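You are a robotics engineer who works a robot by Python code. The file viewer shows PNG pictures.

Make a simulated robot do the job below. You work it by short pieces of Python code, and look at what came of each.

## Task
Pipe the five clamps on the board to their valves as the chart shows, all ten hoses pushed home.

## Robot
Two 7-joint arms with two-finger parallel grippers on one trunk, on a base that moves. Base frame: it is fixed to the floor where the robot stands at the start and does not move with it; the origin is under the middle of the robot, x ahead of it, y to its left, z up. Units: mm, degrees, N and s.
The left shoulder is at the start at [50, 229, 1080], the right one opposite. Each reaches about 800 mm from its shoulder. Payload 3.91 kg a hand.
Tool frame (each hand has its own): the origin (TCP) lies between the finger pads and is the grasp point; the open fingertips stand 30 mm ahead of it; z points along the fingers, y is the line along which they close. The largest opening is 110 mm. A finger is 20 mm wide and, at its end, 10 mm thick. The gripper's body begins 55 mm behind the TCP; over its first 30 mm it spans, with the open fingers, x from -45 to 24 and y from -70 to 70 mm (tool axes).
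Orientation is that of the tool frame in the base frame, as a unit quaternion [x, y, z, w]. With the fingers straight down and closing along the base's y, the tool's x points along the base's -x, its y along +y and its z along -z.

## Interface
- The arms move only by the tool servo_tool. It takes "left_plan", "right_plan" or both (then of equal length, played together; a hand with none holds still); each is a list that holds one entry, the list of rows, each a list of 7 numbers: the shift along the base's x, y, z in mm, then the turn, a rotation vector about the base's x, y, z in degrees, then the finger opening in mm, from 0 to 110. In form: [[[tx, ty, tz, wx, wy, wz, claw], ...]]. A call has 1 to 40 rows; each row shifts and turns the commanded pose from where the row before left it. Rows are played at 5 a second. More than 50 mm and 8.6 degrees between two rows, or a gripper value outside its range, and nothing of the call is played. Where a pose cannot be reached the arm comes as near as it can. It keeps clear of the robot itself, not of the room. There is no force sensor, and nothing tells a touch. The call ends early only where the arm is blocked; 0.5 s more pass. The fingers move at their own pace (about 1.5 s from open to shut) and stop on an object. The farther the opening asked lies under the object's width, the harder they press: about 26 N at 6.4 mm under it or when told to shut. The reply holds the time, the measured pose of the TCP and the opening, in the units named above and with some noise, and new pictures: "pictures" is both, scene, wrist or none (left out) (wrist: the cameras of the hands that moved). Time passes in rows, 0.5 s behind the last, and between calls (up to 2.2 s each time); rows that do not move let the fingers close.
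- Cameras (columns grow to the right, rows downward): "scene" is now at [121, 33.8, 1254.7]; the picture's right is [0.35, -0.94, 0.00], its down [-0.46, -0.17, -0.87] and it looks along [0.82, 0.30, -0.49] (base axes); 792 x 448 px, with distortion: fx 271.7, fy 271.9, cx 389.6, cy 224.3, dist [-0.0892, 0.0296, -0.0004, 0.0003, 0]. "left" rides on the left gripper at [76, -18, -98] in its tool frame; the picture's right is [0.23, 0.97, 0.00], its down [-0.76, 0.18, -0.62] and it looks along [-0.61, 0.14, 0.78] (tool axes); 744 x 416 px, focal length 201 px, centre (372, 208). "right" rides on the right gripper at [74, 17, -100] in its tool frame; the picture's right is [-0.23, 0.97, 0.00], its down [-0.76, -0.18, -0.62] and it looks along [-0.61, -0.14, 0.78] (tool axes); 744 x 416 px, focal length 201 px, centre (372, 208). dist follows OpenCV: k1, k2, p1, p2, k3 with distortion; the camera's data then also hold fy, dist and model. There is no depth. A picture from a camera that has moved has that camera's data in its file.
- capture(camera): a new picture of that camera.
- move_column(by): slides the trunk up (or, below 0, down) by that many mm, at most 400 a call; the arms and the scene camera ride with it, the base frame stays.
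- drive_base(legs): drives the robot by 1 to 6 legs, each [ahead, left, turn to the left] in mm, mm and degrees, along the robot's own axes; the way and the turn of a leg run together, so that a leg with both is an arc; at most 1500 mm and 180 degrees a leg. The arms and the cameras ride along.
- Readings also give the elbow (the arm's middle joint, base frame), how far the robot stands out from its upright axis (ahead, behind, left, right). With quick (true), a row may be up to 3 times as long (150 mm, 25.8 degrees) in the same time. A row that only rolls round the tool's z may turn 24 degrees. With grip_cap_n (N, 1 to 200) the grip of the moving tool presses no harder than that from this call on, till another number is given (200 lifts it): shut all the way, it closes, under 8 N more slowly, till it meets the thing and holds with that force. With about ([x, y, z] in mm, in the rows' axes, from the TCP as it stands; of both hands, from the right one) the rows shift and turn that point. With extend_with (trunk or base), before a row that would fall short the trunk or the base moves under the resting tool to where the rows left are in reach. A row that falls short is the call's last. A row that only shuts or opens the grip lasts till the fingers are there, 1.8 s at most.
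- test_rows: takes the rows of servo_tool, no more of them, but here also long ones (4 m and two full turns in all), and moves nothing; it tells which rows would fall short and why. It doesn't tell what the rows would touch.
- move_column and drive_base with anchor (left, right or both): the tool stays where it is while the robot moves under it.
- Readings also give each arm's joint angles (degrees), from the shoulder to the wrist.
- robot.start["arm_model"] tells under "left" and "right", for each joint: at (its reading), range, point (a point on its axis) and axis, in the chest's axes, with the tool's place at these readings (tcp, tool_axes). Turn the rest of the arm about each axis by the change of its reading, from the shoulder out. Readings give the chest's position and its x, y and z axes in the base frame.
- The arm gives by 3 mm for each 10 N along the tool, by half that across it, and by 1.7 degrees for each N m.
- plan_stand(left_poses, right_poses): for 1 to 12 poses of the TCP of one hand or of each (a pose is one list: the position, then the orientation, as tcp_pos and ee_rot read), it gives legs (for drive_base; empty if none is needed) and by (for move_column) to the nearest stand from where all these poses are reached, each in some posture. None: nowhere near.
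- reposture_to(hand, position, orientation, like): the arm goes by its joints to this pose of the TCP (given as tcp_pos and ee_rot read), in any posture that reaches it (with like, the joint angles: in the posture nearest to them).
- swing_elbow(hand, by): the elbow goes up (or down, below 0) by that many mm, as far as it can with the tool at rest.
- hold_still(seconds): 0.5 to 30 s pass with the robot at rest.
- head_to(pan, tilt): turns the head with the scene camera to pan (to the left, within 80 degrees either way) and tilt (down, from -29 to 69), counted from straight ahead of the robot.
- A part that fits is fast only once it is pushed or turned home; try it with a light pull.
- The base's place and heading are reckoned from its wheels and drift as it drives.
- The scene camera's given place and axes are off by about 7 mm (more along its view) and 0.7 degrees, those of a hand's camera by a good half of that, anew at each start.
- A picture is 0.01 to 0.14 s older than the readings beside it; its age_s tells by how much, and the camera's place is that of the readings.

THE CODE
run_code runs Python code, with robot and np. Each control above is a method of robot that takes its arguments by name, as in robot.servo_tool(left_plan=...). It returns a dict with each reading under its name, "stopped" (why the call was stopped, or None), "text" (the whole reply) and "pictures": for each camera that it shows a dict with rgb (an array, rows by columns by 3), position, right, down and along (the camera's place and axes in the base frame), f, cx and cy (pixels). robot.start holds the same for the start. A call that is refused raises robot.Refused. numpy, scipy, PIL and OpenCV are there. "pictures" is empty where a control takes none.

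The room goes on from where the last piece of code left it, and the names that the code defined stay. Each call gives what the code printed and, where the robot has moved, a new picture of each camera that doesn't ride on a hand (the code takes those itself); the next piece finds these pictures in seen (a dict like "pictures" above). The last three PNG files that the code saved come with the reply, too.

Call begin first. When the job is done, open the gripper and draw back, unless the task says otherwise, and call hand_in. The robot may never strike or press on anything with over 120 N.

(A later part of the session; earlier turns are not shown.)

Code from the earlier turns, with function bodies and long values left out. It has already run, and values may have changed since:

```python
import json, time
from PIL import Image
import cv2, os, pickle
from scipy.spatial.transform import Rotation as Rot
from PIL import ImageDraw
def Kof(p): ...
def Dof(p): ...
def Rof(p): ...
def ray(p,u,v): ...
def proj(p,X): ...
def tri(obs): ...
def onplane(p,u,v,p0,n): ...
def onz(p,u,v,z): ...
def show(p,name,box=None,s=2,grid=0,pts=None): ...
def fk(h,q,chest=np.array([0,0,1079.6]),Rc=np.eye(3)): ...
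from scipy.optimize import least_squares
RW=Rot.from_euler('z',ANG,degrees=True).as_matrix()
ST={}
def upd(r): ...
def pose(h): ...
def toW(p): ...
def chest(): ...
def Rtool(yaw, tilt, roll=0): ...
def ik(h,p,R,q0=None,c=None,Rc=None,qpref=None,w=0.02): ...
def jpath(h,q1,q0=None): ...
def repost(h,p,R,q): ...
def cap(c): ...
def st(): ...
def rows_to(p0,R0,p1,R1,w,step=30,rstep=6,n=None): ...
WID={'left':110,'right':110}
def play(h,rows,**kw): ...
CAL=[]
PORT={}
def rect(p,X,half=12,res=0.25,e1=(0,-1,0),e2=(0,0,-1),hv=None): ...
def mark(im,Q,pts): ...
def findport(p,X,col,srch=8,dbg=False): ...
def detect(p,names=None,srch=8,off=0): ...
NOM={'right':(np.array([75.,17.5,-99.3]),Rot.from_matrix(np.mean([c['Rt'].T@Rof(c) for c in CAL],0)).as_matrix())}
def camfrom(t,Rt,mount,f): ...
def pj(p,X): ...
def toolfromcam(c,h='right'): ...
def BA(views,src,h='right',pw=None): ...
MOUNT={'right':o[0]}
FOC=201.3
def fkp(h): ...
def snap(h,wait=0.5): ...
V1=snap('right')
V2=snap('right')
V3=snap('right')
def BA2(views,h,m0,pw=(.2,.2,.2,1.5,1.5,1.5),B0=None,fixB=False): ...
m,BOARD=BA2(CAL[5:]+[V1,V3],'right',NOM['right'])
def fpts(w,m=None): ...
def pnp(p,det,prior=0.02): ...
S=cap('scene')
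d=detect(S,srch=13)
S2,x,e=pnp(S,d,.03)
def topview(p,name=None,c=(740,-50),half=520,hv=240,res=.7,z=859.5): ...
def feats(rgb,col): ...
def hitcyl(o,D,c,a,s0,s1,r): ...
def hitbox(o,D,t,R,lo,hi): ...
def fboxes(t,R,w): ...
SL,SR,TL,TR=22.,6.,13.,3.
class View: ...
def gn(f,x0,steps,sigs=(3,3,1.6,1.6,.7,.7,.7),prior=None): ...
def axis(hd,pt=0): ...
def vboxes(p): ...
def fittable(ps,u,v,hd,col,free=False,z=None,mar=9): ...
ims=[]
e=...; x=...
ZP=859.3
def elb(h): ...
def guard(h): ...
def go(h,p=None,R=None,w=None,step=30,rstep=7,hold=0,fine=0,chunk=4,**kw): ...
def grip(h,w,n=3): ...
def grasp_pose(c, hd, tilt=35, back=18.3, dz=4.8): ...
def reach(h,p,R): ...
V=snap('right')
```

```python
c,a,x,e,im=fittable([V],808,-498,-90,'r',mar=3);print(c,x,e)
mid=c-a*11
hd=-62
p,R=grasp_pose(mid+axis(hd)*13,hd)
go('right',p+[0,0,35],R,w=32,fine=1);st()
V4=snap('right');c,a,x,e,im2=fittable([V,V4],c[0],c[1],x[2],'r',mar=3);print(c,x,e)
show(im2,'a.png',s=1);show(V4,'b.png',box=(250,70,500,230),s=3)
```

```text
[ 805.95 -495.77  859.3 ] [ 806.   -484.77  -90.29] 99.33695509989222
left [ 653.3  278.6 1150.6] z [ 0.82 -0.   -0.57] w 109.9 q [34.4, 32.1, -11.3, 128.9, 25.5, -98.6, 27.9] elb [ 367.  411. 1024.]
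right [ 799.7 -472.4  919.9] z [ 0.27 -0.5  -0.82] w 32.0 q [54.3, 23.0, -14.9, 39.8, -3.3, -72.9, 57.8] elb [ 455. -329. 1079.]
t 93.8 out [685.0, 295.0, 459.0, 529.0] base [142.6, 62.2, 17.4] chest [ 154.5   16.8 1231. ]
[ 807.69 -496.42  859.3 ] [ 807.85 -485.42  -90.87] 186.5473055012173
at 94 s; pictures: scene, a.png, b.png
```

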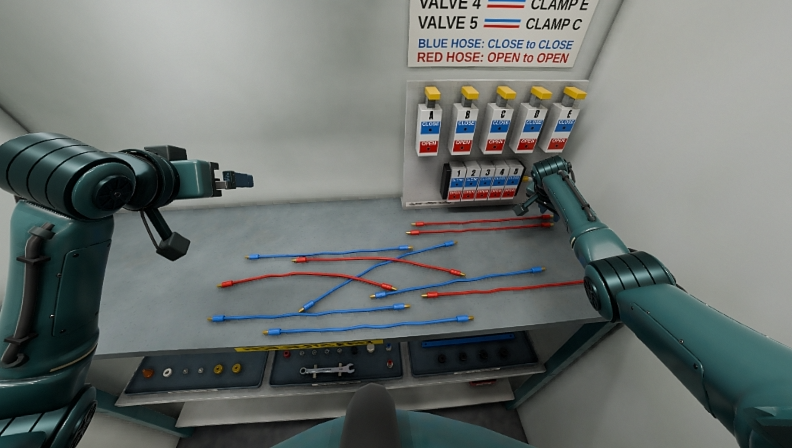

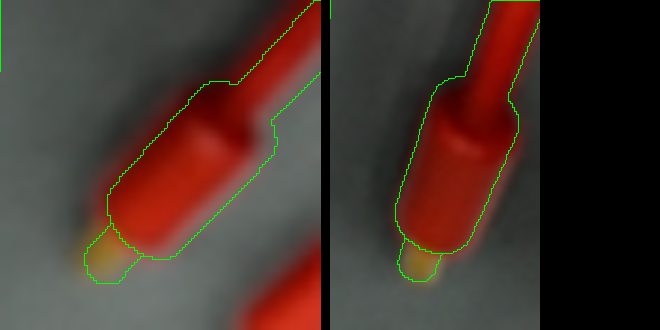

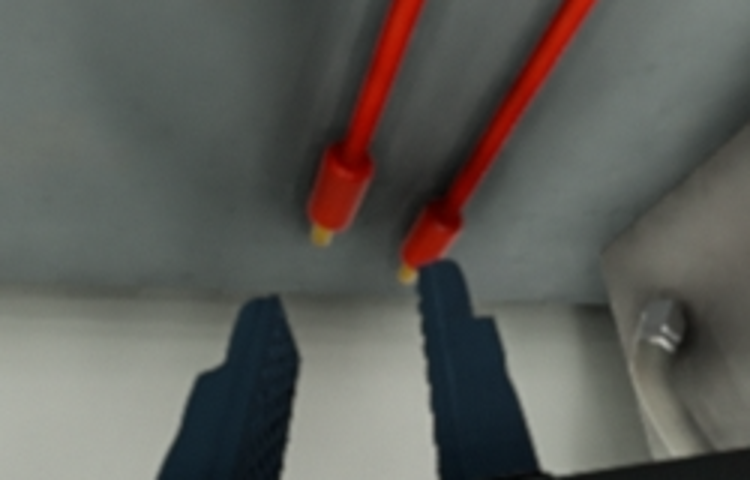

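```python
for v in(V,V4):
    d=detect(v);print(list(d))
    if len(d)>=4:
        q,x,e=pnp(v,d);print(x,e,'raw-fk',v['raw']['position']-v['position'],'tcp-fk',v['tcp']-v['fk'][0]);v['pnp']=q
c,a,x,e,im2=fittable([V,V4],807,-496,-90,'r',mar=3,free=True);print(c,x,e)
show(V4,'b.png',s=1.2)
if 'pnp' in V and 'pnp' in V4:
    c,a,x,e,im3=fittable([V['pnp'],V4['pnp']],807,-496,-90,'r',mar=3,free=True);print(c,x,e);im2=np.hstack([im2,im3])
show(im2,'a.png',s=.8)
```

```text
['3r', '4b', '4r', '5b', '5r']
[-0.11 -0.02  0.   -0.18 -0.6  -0.01] 0.010460191175936369 raw-fk [-2.37 -2.98 -5.  ] tcp-fk [ 0.62 -0.84  0.2 ]
['5r']
[ 809.49 -501.27  855.73] [ 810.13 -490.34  -93.39  854.72    5.23] 161.5109469135564
at 94 s; pictures: b.png, a.png
```

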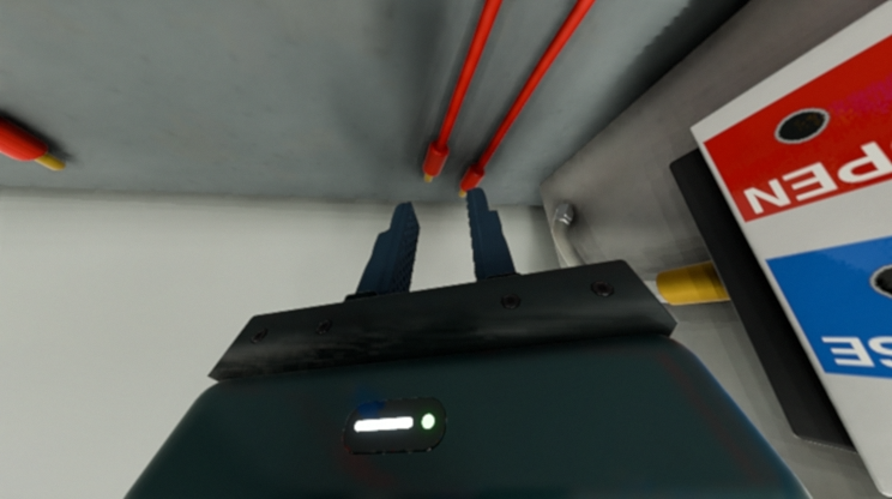

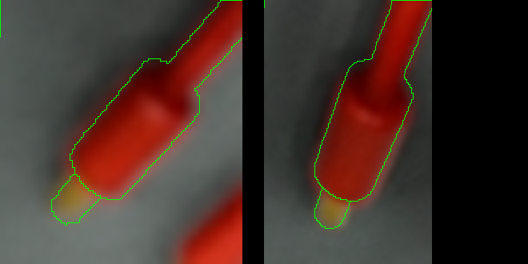

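```python
d=detect(V4);print(d['5r']-proj(V4,PORT['5r'])[0],onplane(V4,*d['5r'],PORT['5r'],[1,0,0])-PORT['5r'],'tcp-fk',V4['tcp']-V4['fk'][0],'raw',V4['raw']['position']-V4['position'],Rot.from_matrix(V4['Rt']@V4['fk'][1].T).as_rotvec(degrees=True),Rot.from_matrix(Rof(V4['raw'])@Rof(V4).T).as_rotvec(degrees=True),Rot.from_matrix(Rof(V['raw'])@Rof(V).T).as_rotvec(degrees=True))
ims=[]
for v in(V['pnp'],V4,CAL[1],CAL[2]):
    v=dict(v)
    if 'det' in v: v=pnp(v,v['det'],.002)[0]
    c,a,x,e,im=fittable([v],807,-496,-90,'r',mar=2);print(c,x,e);ims.append(im)
show(np.hstack(ims),'a.png',s=.8)
```

```text
[3.23 0.83] [0.   0.4  0.72] tcp-fk [-0.33 -0.94 -0.49] raw [-4.53 -1.17 -4.04] [-0.07  0.04 -0.04] [ 0.4  -0.25  0.43] [ 0.46 -0.26  0.44]
[ 806.57 -496.43  859.3 ] [ 806.63 -485.43  -90.31] 62.88825424812736
[ 808.24 -496.68  859.3 ] [ 808.36 -485.68  -90.63] 49.75880217309394
[ 807.08 -497.1   859.3 ] [ 807.13 -486.1   -90.24] 36.37995921019463
[ 806.57 -496.5   859.3 ] [ 806.67 -485.5   -90.48] 34.14335313263394
at 94 s; pictures: a.png
```

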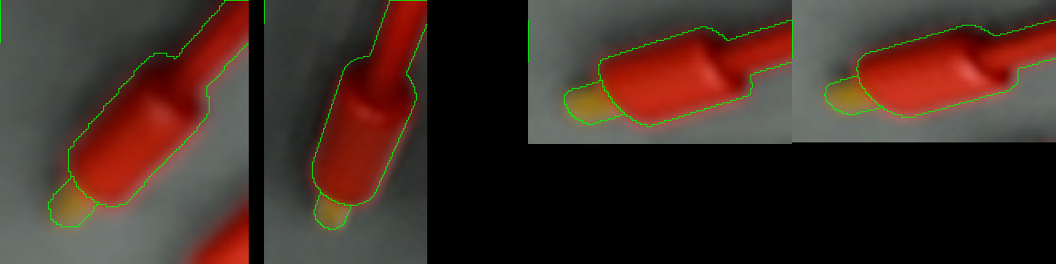

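```python
mid=np.array([808.2,-485.7,ZP]);hd=-62
p,R=grasp_pose(mid+axis(hd)*13,hd)
go('right',p+[0,0,12],R,step=12,fine=1);go('right',p,R,step=6,fine=1);print(fkp('right')[0]-p)
G0=snap('right')
print('w',grip('right',0))
G1=snap('right')
go('right',p+[-15,0,25],R,step=10);G2=snap('right');print(G2['w'])
show(np.hstack([np.array(show(g,None,box=(315,100,415,215),s=4)) for g in(G0,G1,G2)]),'a.png',s=1)
```

```text
[-0.05  0.38  0.37]
w 11.5
11.5
at 102 s; pictures: scene, a.png
```

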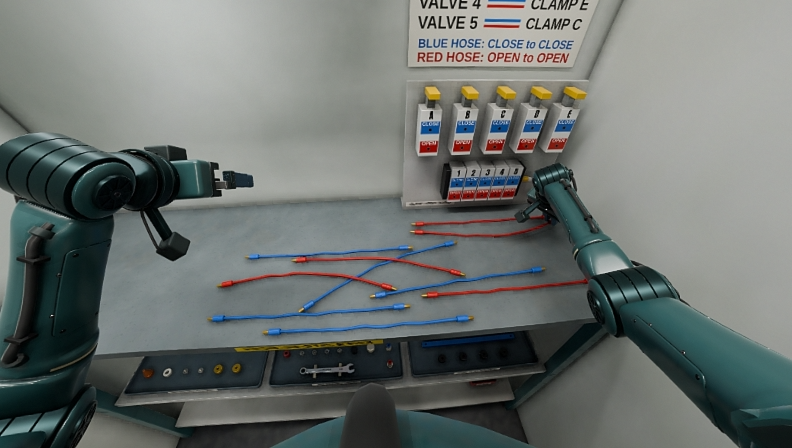

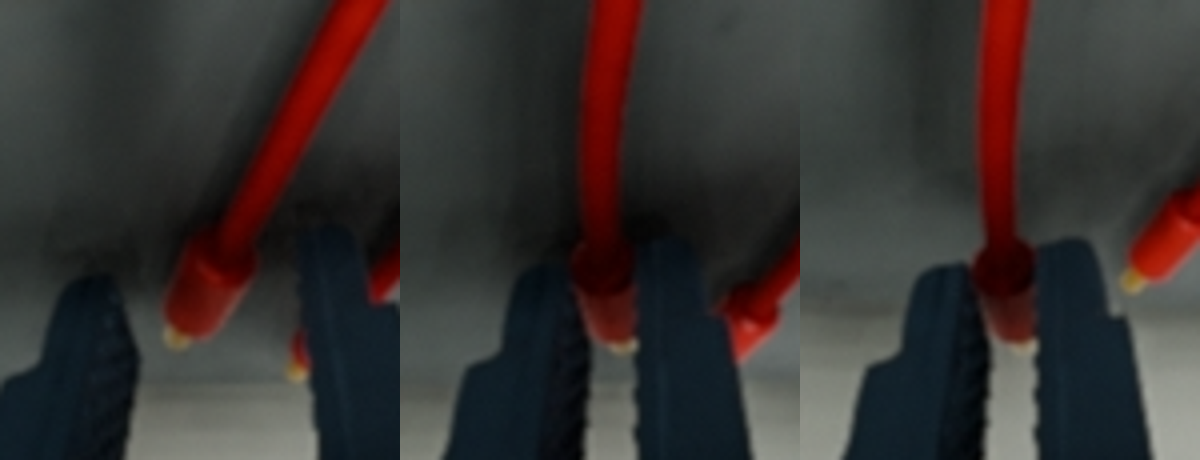

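```python
go('right',[740,-420,930],Rtool(-50,35));go('right',[730,-300,950],Rtool(-20,35));st()
go('left',[680,130,1080],Rtool(-35,45));st()
L=snap('left');show(L,'a.png',s=1.6,grid=50)
```

```text
off right [ 1.2  1.8 -0.3] 0.1
left [ 653.3  278.7 1150.5] z [ 0.82  0.   -0.57] w 109.9 q [34.6, 32.1, -11.3, 128.9, 25.6, -98.8, 27.9] elb [ 368.  408. 1023.]
right [ 731.6 -298.5  949.3] z [ 0.54 -0.2  -0.82] w 0.0 q [29.8, 27.8, -18.4, 94.6, 14.2, -86.3, 36.8] elb [ 359. -350.  996.]
t 105.4 out [600.0, 295.0, 459.0, 436.0] base [142.6, 62.3, 17.4] chest [ 154.6   16.7 1230.1]
left [ 680.4  128.2 1079.9] z [ 0.58 -0.4  -0.71] w 109.9 q [39.6, 22.4, -26.3, 113.2, 40.7, -88.8, 7.7] elb [ 400.  357. 1017.]
right [ 731.5 -298.4  949.5] z [ 0.54 -0.2  -0.82] w 0.0 q [29.8, 27.8, -18.4, 94.6, 14.2, -86.3, 36.9] elb [ 359. -350.  996.]
t 107.7 out [600.0, 295.0, 406.0, 436.0] base [142.6, 62.2, 17.4] chest [ 154.4   16.8 1230.1]
at 108 s; pictures: scene, a.png
```

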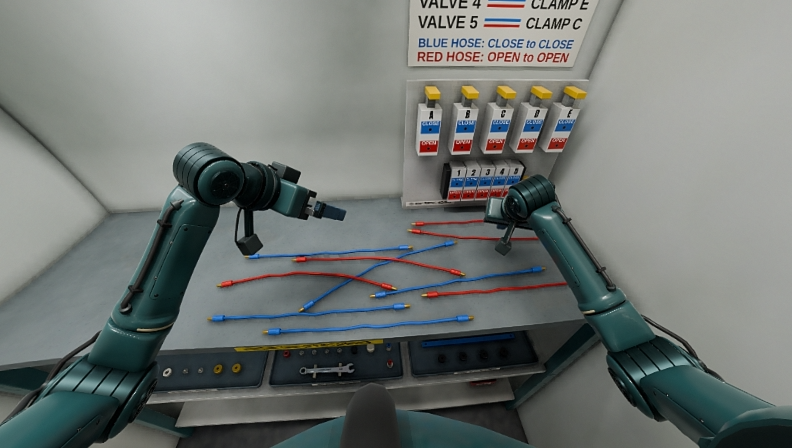

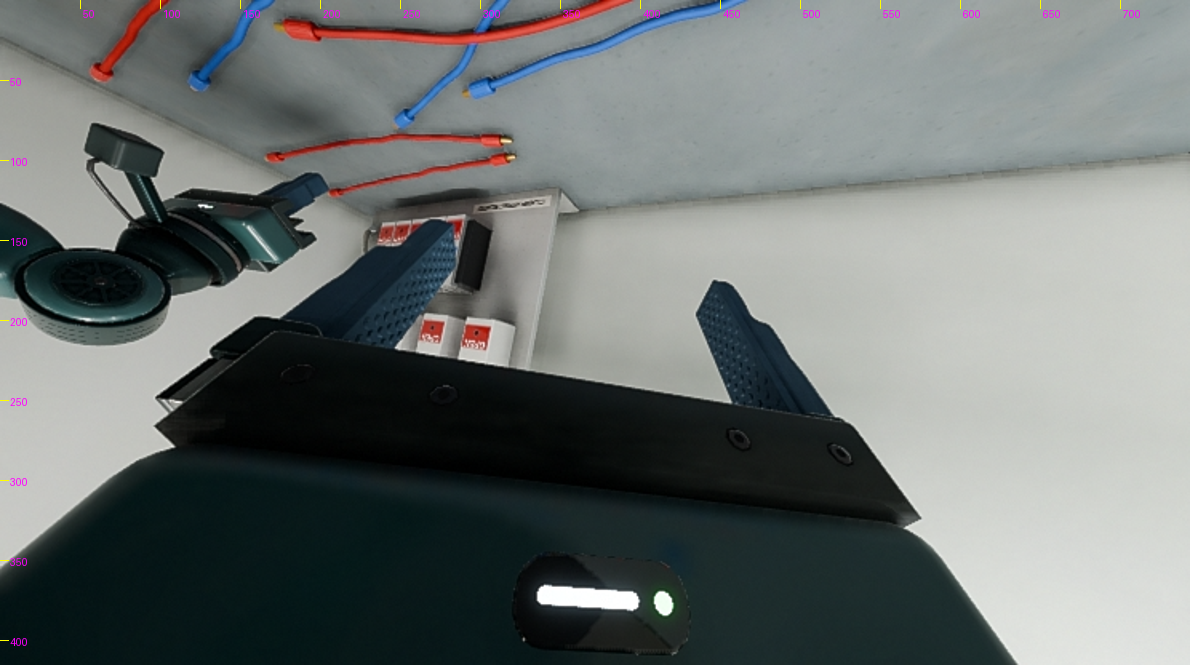

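```python
def handca(t,R,x,tilt=35):
    # x: along, up (of sleeve-front centre, from the lowest finger corner), pitch, side, yaw
    f=np.array([-np.cos(np.radians(tilt)),0,np.sin(np.radians(tilt))]);u=np.array([-np.sin(np.radians(tilt)),0,-np.cos(np.radians(tilt))]);y=np.array([0,1.,0])
    pt,yw=np.radians([x[2],x[4]]);a=(f*np.cos(pt)+u*np.sin(pt))*np.cos(yw)+y*np.sin(yw)
    m=np.array([10,0,30.])+f*(x[0]-16)+u*x[1]+y*x[3]    # axis point 16 mm behind the sleeve's front
    return t+R@(m+a*16),R@a
def fithand(ps,col,x0=(18.3,4.8,0,0,0),prior=(.3,.3,.05,3,.5),tilt=35,mar=4,sigs=(1.6,1.6,.7,.7,.7)):
    t,R=ps[0]['fk'];bx=fboxes(t,R,ps[0]['w'])
    Vs=[View(p,*handca(t,R,x0,tilt),col,bx+(vboxes(p) if i else []),mar,ss=4) for i,p in enumerate(ps)]
    x,e=gn(lambda x,sg:np.concatenate([V.res(*handca(t,R,x,tilt),sg) for V in Vs]),x0,[.3,.2,1,.2,1],sigs=sigs,prior=prior)
    return x,e,np.hstack([V.pic(*handca(t,R,x,tilt)) for V in Vs])
ims=[]
for g in(G0,G1,G2):
    if g is G0: c,a,x,e,im=fittable([g],808,-496,-90,'r',mar=2);print(c,x,g['fk'][0]+g['fk'][1]@[10,0,30])
    else: x,e,im=fithand([g],'r',x0=(13,4.5,0,0,0));print(x,e)
    ims.append(im)
show(np.hstack(ims),'a.png',s=1.2)
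S=cap('scene');S2,x,e=pnp(S,detect(S,srch=13),.03);print(x,e);topview(S2,'b.png',c=(750,-300),half=280,hv=160,res=.6)
```

```text
[ 807.7  -495.38  859.3 ] [ 807.78 -484.38  -90.44] [ 805.52 -480.46  854.52]
[18.25  5.18  0.08  0.44 -9.39] 19.661394205392966
[21.26  3.68  0.67  0.42 -8.05] 19.220350036563357
[ 4.46  3.45 -3.41  0.95  1.41 -1.58] 0.05370925549584216
at 108 s; pictures: a.png, b.png
```

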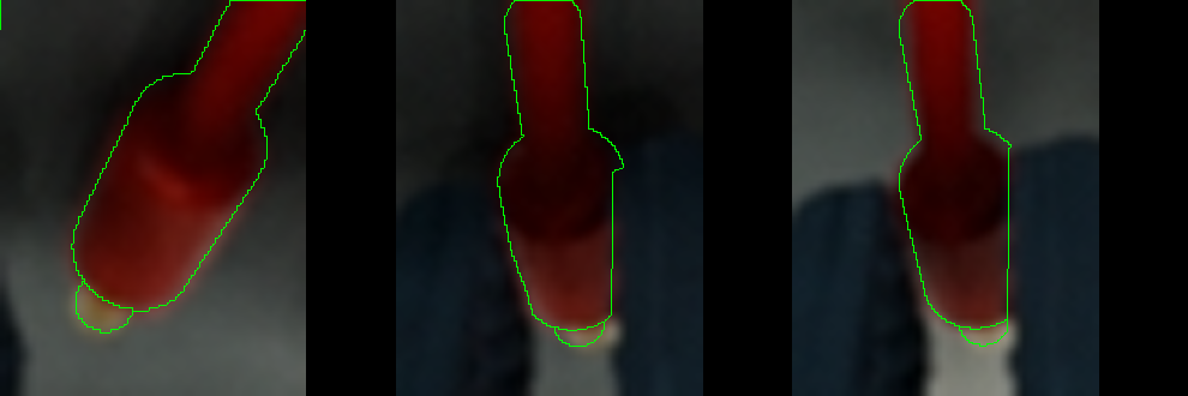

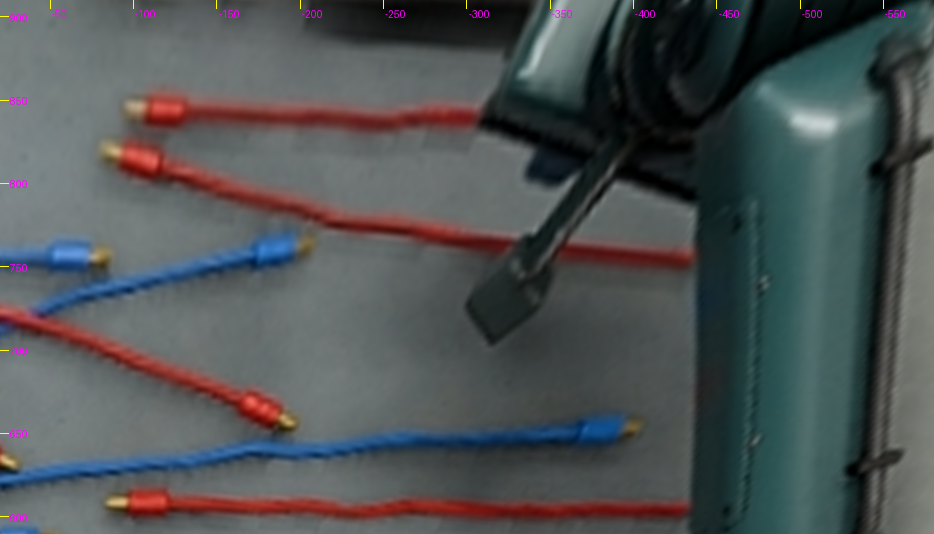

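```python
def low(h): t,R=fkp(h);return t+R@[10,0,30.]
def nudge(h,d,n=1,hold=0):
    d=RW@np.array(d,float)/n;return play(h,[[*map(float,d),0,0,0,float(WID[h])]]*n+[[0,0,0,0,0,0,float(WID[h])]]*hold)
R=Rtool(-60,25);p=np.array([705,-400,858.])-R@[10,0,30.]
go('right',p+[0,0,40],R,w=24);go('right',p,R,step=12,fine=1)
for i in range(9):
    print(i,low('right'),pose('right')[0][2]);nudge('right',[0,0,-1],hold=1)
print(low('right'))
nudge('right',[0,0,30],3)
```

```text
off right [-2.8 -2.3  0.1] 0.3
0 [ 705.3  -398.89  858.04] 888.3999999999999
1 [ 704.88 -399.64  856.55] 888.6999999999999
2 [ 704.99 -399.88  856.09] 886.4999999999999
3 [ 704.82 -400.1   854.84] 886.1999999999999
4 [ 705.28 -398.2   853.72] 884.8999999999999
5 [ 705.06 -398.88  852.59] 884.8999999999999
6 [ 705.17 -399.12  852.14] 882.5999999999999
7 [ 704.87 -398.58  850.06] 881.7999999999998
8 [ 705.14 -398.83  850.41] 881.4999999999999
[ 705.1  -398.94  850.15]
at 118 s; pictures: scene
```

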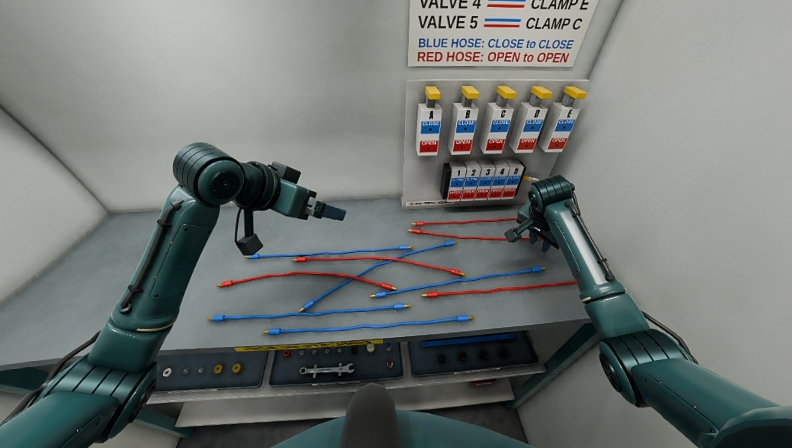

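```python
def tcam(q,h='right'):
    R=Rof(q)@MOUNT[h][1].T;return q['position']-R@MOUNT[h][0],R
def loc(h='right',wait=0,srch=6,prior=.01):
    v=snap(h,wait);d=detect(v,srch=srch)
    if len(d)<3: print('few ports',list(d));v['n']=len(d);return v
    q,x,e=pnp(v,d,prior);q['fk0']=v['fk'];q['fk']=tcam(q,h);q['n']=len(d);q['e']=e;q['det']=d;return q
R=Rtool(-35,25);p=np.array([700,-400,857.])-R@[10,0,30.]
go('right',p+[0,0,30],R,w=24);go('right',p,R,step=12,fine=1)
for i in range(9):
    q=loc();print(i,low('right'),q['fk'][0]+q['fk'][1]@[10,0,30],q['n'],round(q.get('e',-1),3))
    if i<8: nudge('right',[0,0,-1],hold=1)
nudge('right',[0,0,30],3)
```

```text
0 [ 700.17 -399.62  856.9 ] [ 699.46 -399.3   855.76] 3 0.013
1 [ 698.77 -400.65  855.51] [ 697.18 -398.08  854.73] 3 0.008
2 [ 700.16 -400.51  855.4 ] [ 698.29 -398.53  854.62] 3 0.007
3 [ 698.8  -400.17  853.38] [ 698.61 -399.23  852.36] 3 0.013
4 [ 699.3  -400.79  853.26] [ 698.12 -398.91  851.65] 3 0.01
5 [ 699.86 -400.52  851.51] [ 698.54 -398.46  850.47] 3 0.008
6 [ 699.38 -400.36  851.37] [ 698.08 -398.73  849.45] 3 0.012
7 [ 699.35 -399.93  850.08] [ 698.6  -398.95  848.06] 3 0.018
8 [ 699.53 -399.87  850.44] [ 698.45 -399.42  849.56] 3 0.004
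at 126 s; pictures: scene
```

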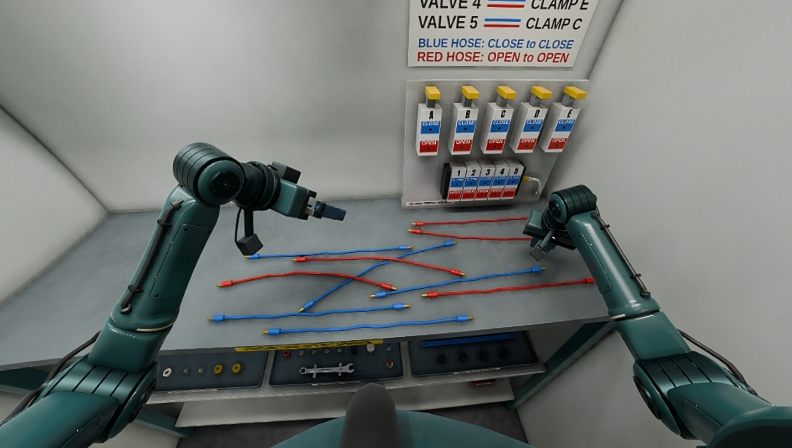

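```python
go('right',[680,-340,1050],Rtool(-25,40))
CL=[]
for p,y,t,ro in [([740,20,1060],-40,40,0),([720,-60,1000],-55,40,0),([730,-70,1150],-50,50,0),([760,-20,1170],-20,45,0),([770,-30,1120],0,50,0),([750,0,1100],-25,40,25),([750,0,1120],-30,45,-25),([700,-50,1150],-45,65,0),([700,0,1000],-60,25,0)]:
    q,e,el=reach('left',p,Rtool(y,t,ro))
    if e>1: print('skip',p,e);continue
    go('left',p,Rtool(y,t,ro));c=snap('left');c['det']=detect(c,srch=11);CL.append(c);print(len(c['det']),end=' ')
NOM['left']=(np.array([76.,-18,-98]),Rot.from_matrix(np.mean([c['Rt'].T@Rof(c) for c in CL],0)).as_matrix())
m,B2=BA2([c for c in CL if len(c['det'])>3],'left',NOM['left']);print(m[0],B2[0]-BOARD[0]);st()
```

```text
0 1 4 2 3 1 off left [-0.1 -2.3  0.3] 0.3
4 off left [ 1.2 -1.3  0.9] 0.3
18 off left [ 0.6  1.5 -2. ] 0.3
0 rms 0.02245264377883935 [-12.28   8.26  -5.75   0.79   0.08   0.07  -1.6    2.17   5.69  -0.38  -0.04  -1.11]
[[ 0.1   0.35  0.26 -0.01 -0.01  0.01]
 [ 0.07  0.13 -0.07  0.01  0.    0.  ]
 [-0.17 -0.49 -0.19  0.    0.01 -0.02]]
[  63.72   -9.74 -103.75] [-1.68  1.93  6.33]
left [698.5   0.7 997.5] z [ 0.21 -0.37 -0.91] w 109.9 q [55.6, 7.7, -48.3, 80.1, 50.7, -88.0, -10.0] elb [ 466.  275. 1067.]
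right [ 680.9 -342.3 1048.8] z [ 0.58 -0.27 -0.77] w 24.0 q [28.7, 35.3, -9.5, 112.4, 17.8, -100.2, 38.7] elb [ 345. -388. 1013.]
t 150.0 out [612.0, 295.0, 326.0, 475.0] base [142.6, 62.2, 17.4] chest [ 155.6   17.1 1230.2]
at 150 s; pictures: scene
```

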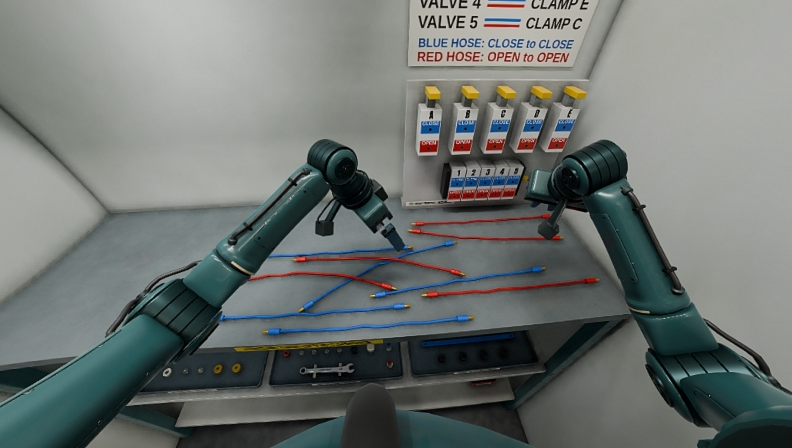

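```python
im=np.vstack([np.hstack([mark(*rect(c,[872,-300,1030],220,1,hv=150),PORT.values()) for c in CL[i:i+3]]) for i in(0,3,6)]);show(im,'a.png',s=1)
```

```text
at 150 s; pictures: a.png
```

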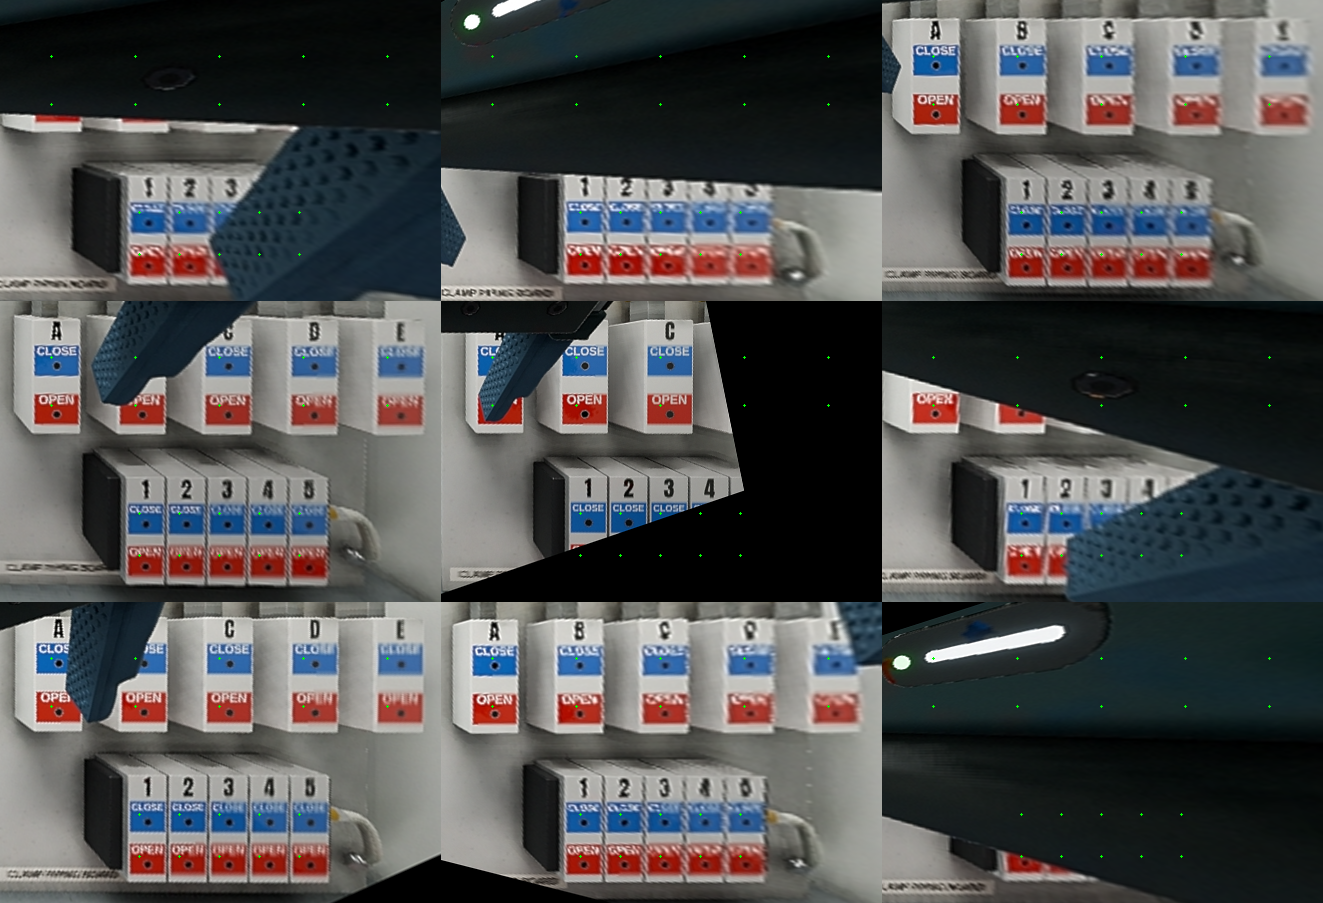

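```python
for c in CL: c['det']=detect(c,srch=7,off=np.array([0,-7,-10.]));print(len(c['det']),end=' ')
m,B2=BA2([c for c in CL if len(c['det'])>3],'left',NOM['left']);print(m[0],B2[0]-BOARD[0])
cam0=camfrom(np.zeros(3),np.eye(3),m,FOC)
pts=pj(cam0,[[x,y,30] for x in(-10,10) for y in(-55,55)])
show(CL[4],'a.png',box=(260,120,480,220),s=5,pts=pts,grid=10)
```

```text
4 7 15 19 5 4 19 18 0 rms 0.02820462014680434 [-9.28  6.78  0.62  0.6   0.16  0.01  0.25 -1.11 -0.79 -0.26  0.03 -0.93]
[[-0.32 -0.37  0.24 -0.04 -0.   -0.04]
 [-0.04  0.24 -0.47  0.04  0.02  0.01]
 [ 0.37 -0.16  0.47 -0.05 -0.05  0.03]
 [ 0.1   0.17  0.22  0.02 -0.05 -0.05]
 [ 0.03  0.14 -0.29 -0.01  0.06  0.06]
 [ 0.31  0.22  0.43 -0.03 -0.01  0.03]
 [ 0.24  0.06  0.05  0.01 -0.01  0.  ]
 [-0.75 -0.32 -0.7   0.04  0.04 -0.04]]
[ 66.72 -11.22 -97.38] [ 0.17 -1.35 -0.16]
at 150 s; pictures: a.png
```

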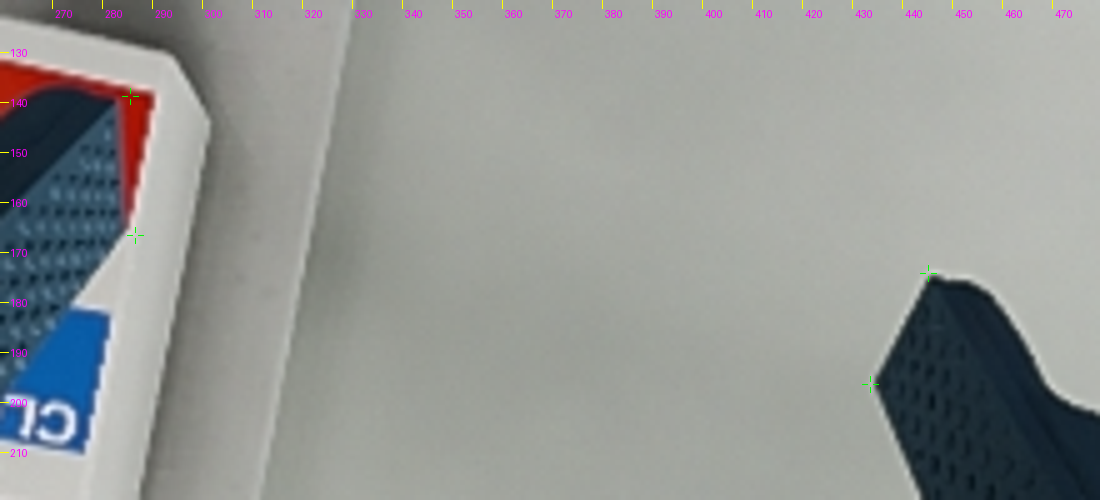

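```python
MOUNT['left']=m
go('left',[680,-40,1020],Rtool(-70,35))
S=cap('scene');S2,x,e=pnp(S,detect(S,srch=13),.03);print(x,e);topview(S2,'b.png',c=(750,-300),half=280,hv=160,res=.7)
for hd in(-60,-75,-90):
    print(hd,reach('right',*grasp_pose(np.array([752,-490,ZP]),hd,30)))
```

```text
[ 4.15  3.26 -3.22  1.03  1.42 -1.53] 0.047622239084407096
-60 (array([ 39.,  31., -15.,  61.,   8., -80.,  58.]), np.float64(0.0), array([ 393., -363., 1032.]))
-75 (array([ 46.,  28., -19.,  51.,   4., -84.,  73.]), np.float64(0.0), array([ 422., -347., 1051.]))
-90 (array([ 56.,  24., -24.,  34.,   3., -84.,  86.]), np.float64(0.0), array([ 457., -326., 1084.]))
at 151 s; pictures: scene, b.png
```

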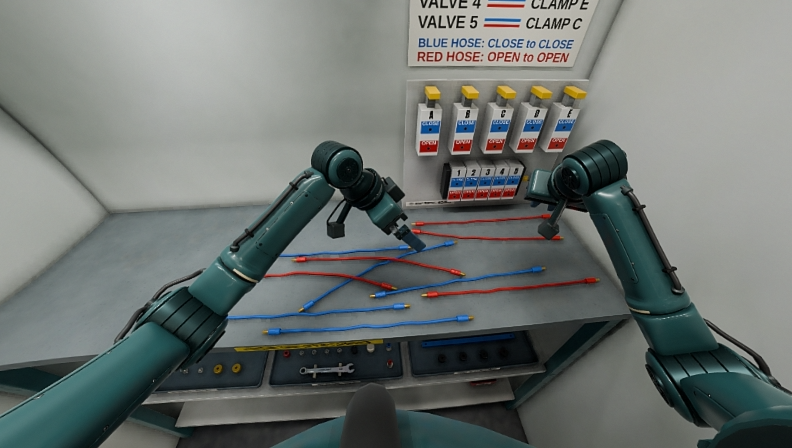

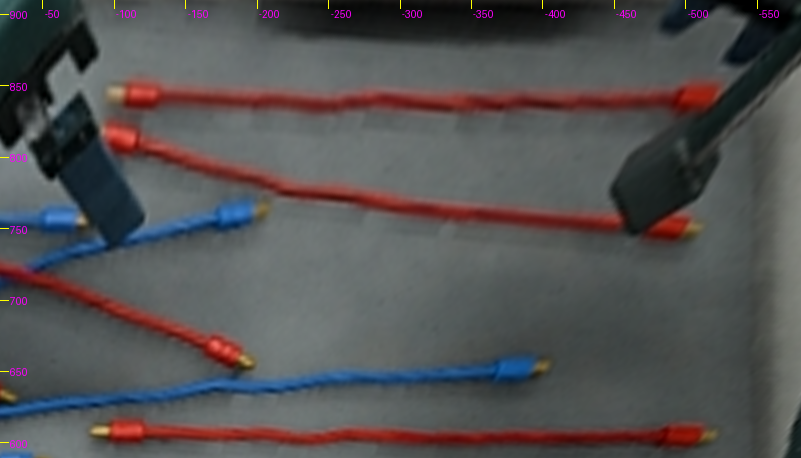

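```python
TILT=30
def hover(h,u,v,hd,col,tilt=None,up=30,w=26,mar=3,show_=True):
    tilt=tilt or TILT
    p,R=grasp_pose([u,v,ZP],hd,tilt);go(h,p+[0,0,up],R,w=w)
    V=snap(h);c,a,x,e,im=fittable([V],u,v,hd,col,mar=mar+3);c,a,x,e,im=fittable([V],c[0],c[1],x[2],col,mar=mar)
    print('fit',c.round(1),round(x[2],1),round(e));return c,x[2],V,im
go('right',[720,-420,960],Rtool(-70,30))
c,hd,V,im=hover('right',751,-497,-90,'r')
p,R=grasp_pose(c,hd,TILT,back=19.5,dz=8.5)
print(reach('right',p,R))
go('right',p+[0,0,14],R,step=12,fine=1);V5=snap('right');c,a,x,e,im2=fittable([V5],c[0],c[1],hd,'r',mar=3);print(c,x,e,low('right'))
show(np.hstack([im,im2]),'a.png',s=1)
```

```text
fit [ 753.9 -495.   859.3] -95.7 45
(array([ 65.,  20., -28.,  15.,   4., -77.,  90.]), np.float64(0.0), array([ 483., -305., 1120.]))
[ 754.24 -494.24  859.3 ] [ 755.35 -483.3   -95.81] 26.28441752206027 [ 756.27 -476.69  864.35]
at 157 s; pictures: scene, a.png
```

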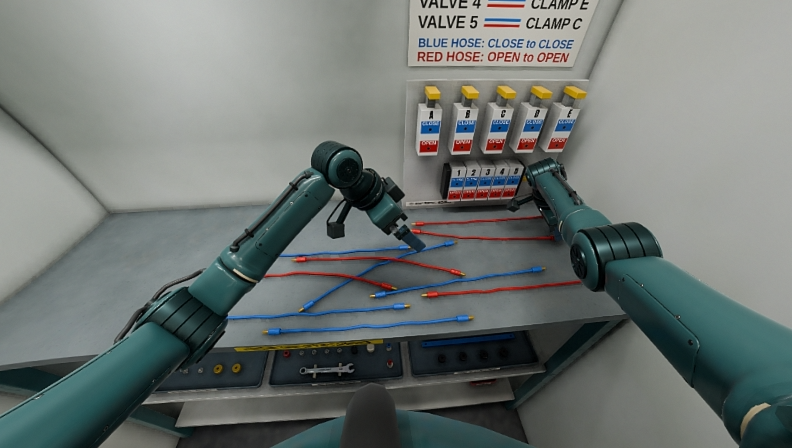

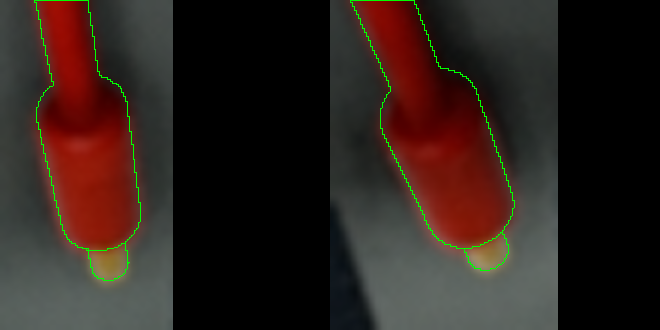

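```python
hd=-92
p,R=grasp_pose(c,hd,TILT,back=19,dz=8.8)
go('right',p,R,step=5,fine=0);print(low('right'))
G=[snap('right')];print('w',grip('right',0));G.append(snap('right'));LL=[]
for d in([0,0,20],[0,0,40],[-10,40,30],[-10,50,0]):
    nudge('right',d,n=6);G.append(snap('right'));LL.append(snap('left',0));print(G[-1]['w'],low('right'))
show(np.hstack([np.array(show(g,None,box=(340,120,400,210),s=4)) for g in G]),'a.png',s=1)
show(LL[-1],'b.png',s=1.6)
```

```text
[ 755.9  -475.3   850.92]
w 11.6
11.6 [ 756.77 -475.52  870.83]
11.6 [ 755.67 -473.92  910.63]
11.6 [ 745.37 -436.01  939.89]
11.6 [ 735.13 -385.33  941.1 ]
at 168 s; pictures: scene, a.png, b.png
```

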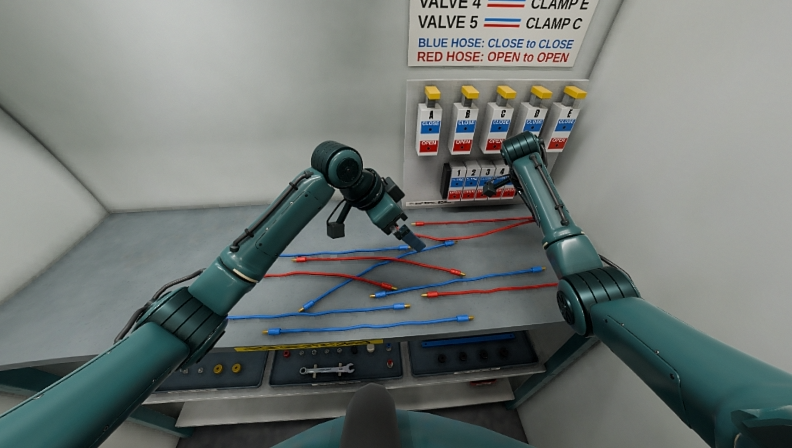

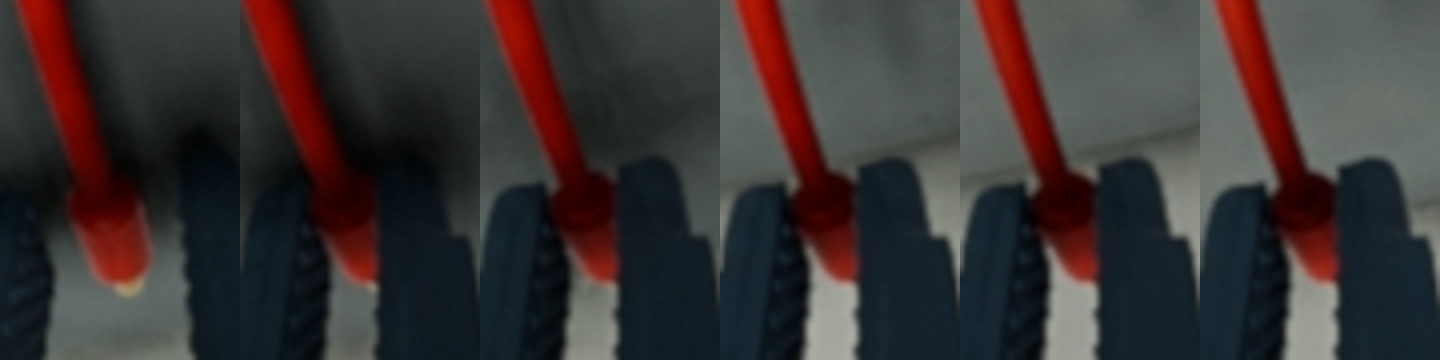

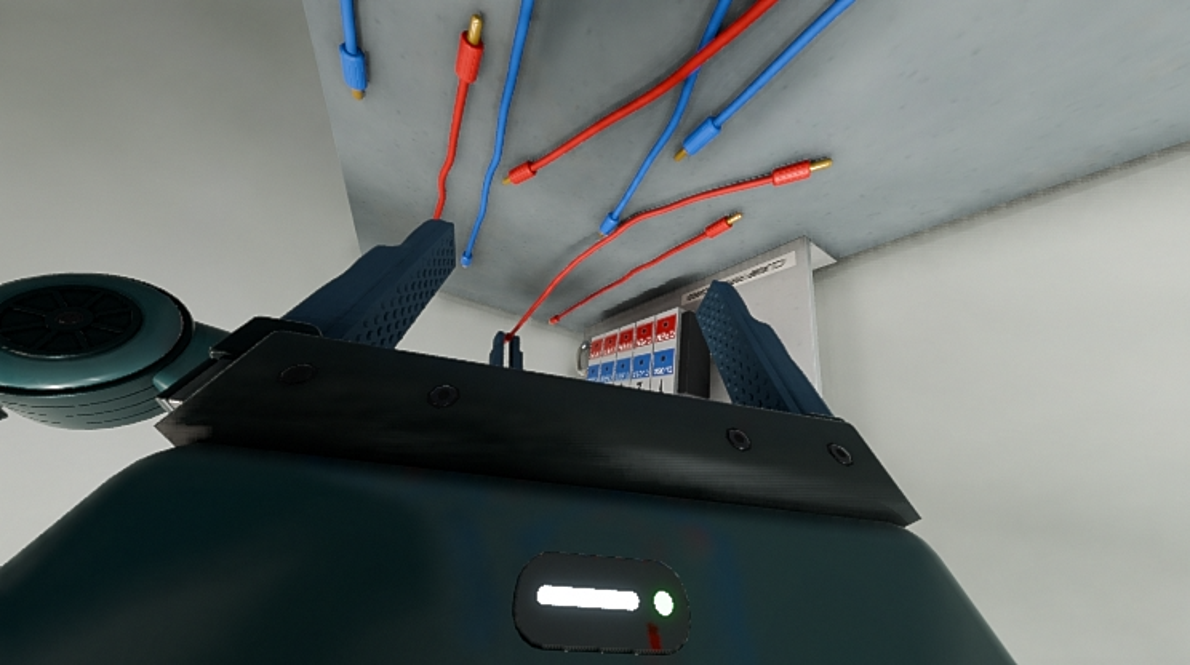

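```python
def strip(G,name='a.png',box=(340,120,400,210),s=4): show(np.hstack([np.array(show(g,None,box=box,s=s)) for g in G]),name,s=1)
go('left',[700,10,1000],Rtool(-60,45))
G=[]
for p,hd in(([735,-350,975],-60),([750,-300,975],-30),([770,-235,965],-0.56)):
    go('right',p,Rtool(hd,TILT),step=12,rstep=4);guard('right');G.append(snap('right'));print(G[-1]['w'])
strip(G);L=snap('left');show(L,'b.png',s=1.6);st()
```

```text
11.6
off right [-1.4  0.6 -1.5] 0.5
11.6
11.6
left [696.7   9.6 999.9] z [ 0.35 -0.61 -0.71] w 109.9 q [43.6, 14.2, -41.1, 91.4, 51.7, -71.2, -14.9] elb [ 420.  310. 1023.]
right [ 770.2 -234.8  963.6] z [ 0.5  -0.01 -0.87] w 11.6 q [40.0, 22.0, -21.8, 83.8, 23.7, -86.1, 19.0] elb [ 409. -318. 1021.]
t 177.7 out [637.0, 295.0, 361.0, 406.0] base [142.6, 62.2, 17.4] chest [ 154.6   16.8 1230.4]
at 178 s; pictures: scene, a.png, b.png
```

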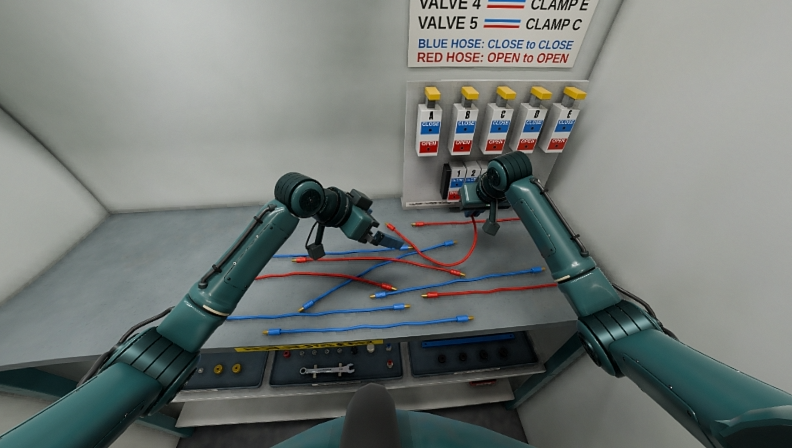

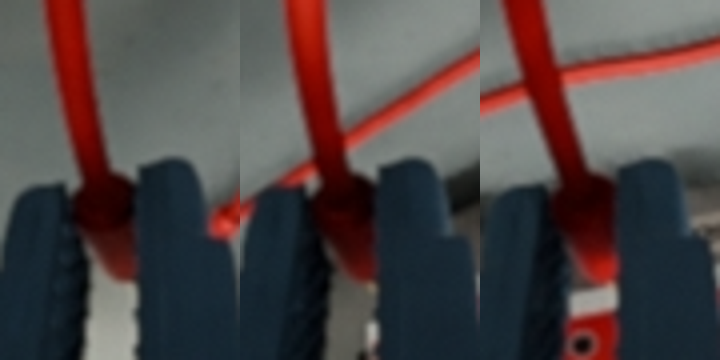

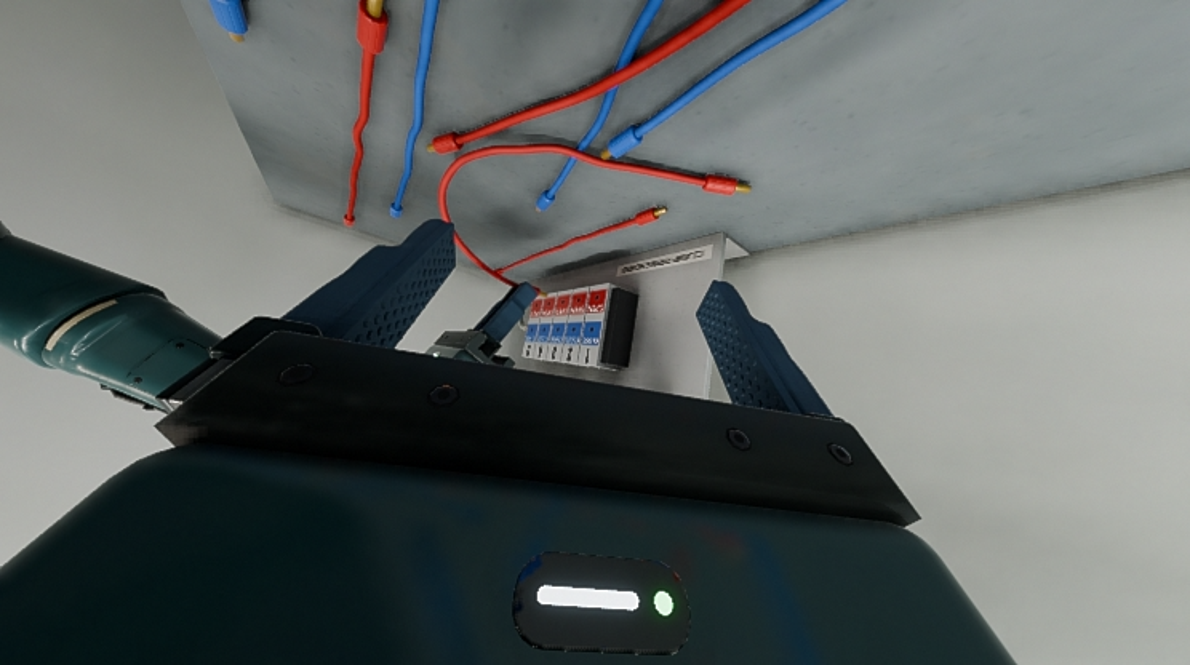

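```python
NB=BOARD[1][:,0]   # board normal (into the board)
HDB=np.degrees(np.arctan2(NB[1],NB[0]));print(NB,HDB)
def tool_for_tip(tip,x,tilt=None,R=None):
    tilt=tilt or TILT
    if R is None: R=Rtool(HDB,tilt-x[2])
    c,a=handca(np.zeros(3),R,x,tilt);return np.array(tip)-(c+a*TL),R
XH=np.array([19,8,0,0,0.])
p,R=tool_for_tip(PORT['1r']-NB*25,XH)
go('right',p,R,step=12,fine=1)
for p_,hd,t in(([800,-60,985],-30,40),([790,-70,980],-35,45),([810,-40,975],-20,45)): print(reach('left',p_,Rtool(hd,t)))
go('left',[790,-70,980],Rtool(-35,45))
Rr=loc('right',.5);Ll=loc('left');print(Rr['n'],Ll['n'],Rr['fk'][0]-Rr['fk0'][0],Ll['fk'][0]-Ll.get('fk0',Ll['fk'])[0])
show(Ll,'a.png',s=1.6,grid=50);show(Rr,'b.png',box=(250,100,500,240),s=4)
```

```text
[ 1.   -0.01  0.  ] -0.5554286083336519
(array([ 58.,  -8., -46.,  55.,  26., -64.,  14.]), np.float64(0.0), array([ 469.,  193., 1080.]))
(array([ 54.,  -6., -47.,  61.,  27., -59.,  10.]), np.float64(0.0), array([ 459.,  204., 1061.]))
(array([ 54.,  -6., -47.,  59.,  16., -61.,  26.]), np.float64(0.0), array([ 460.,  201., 1063.]))
off left [ 2.4  0.6 -0.2] 0.4
3 3 [-0.   -0.18  0.52] [0.79 1.49 1.77]
at 182 s; pictures: scene, a.png, b.png
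```

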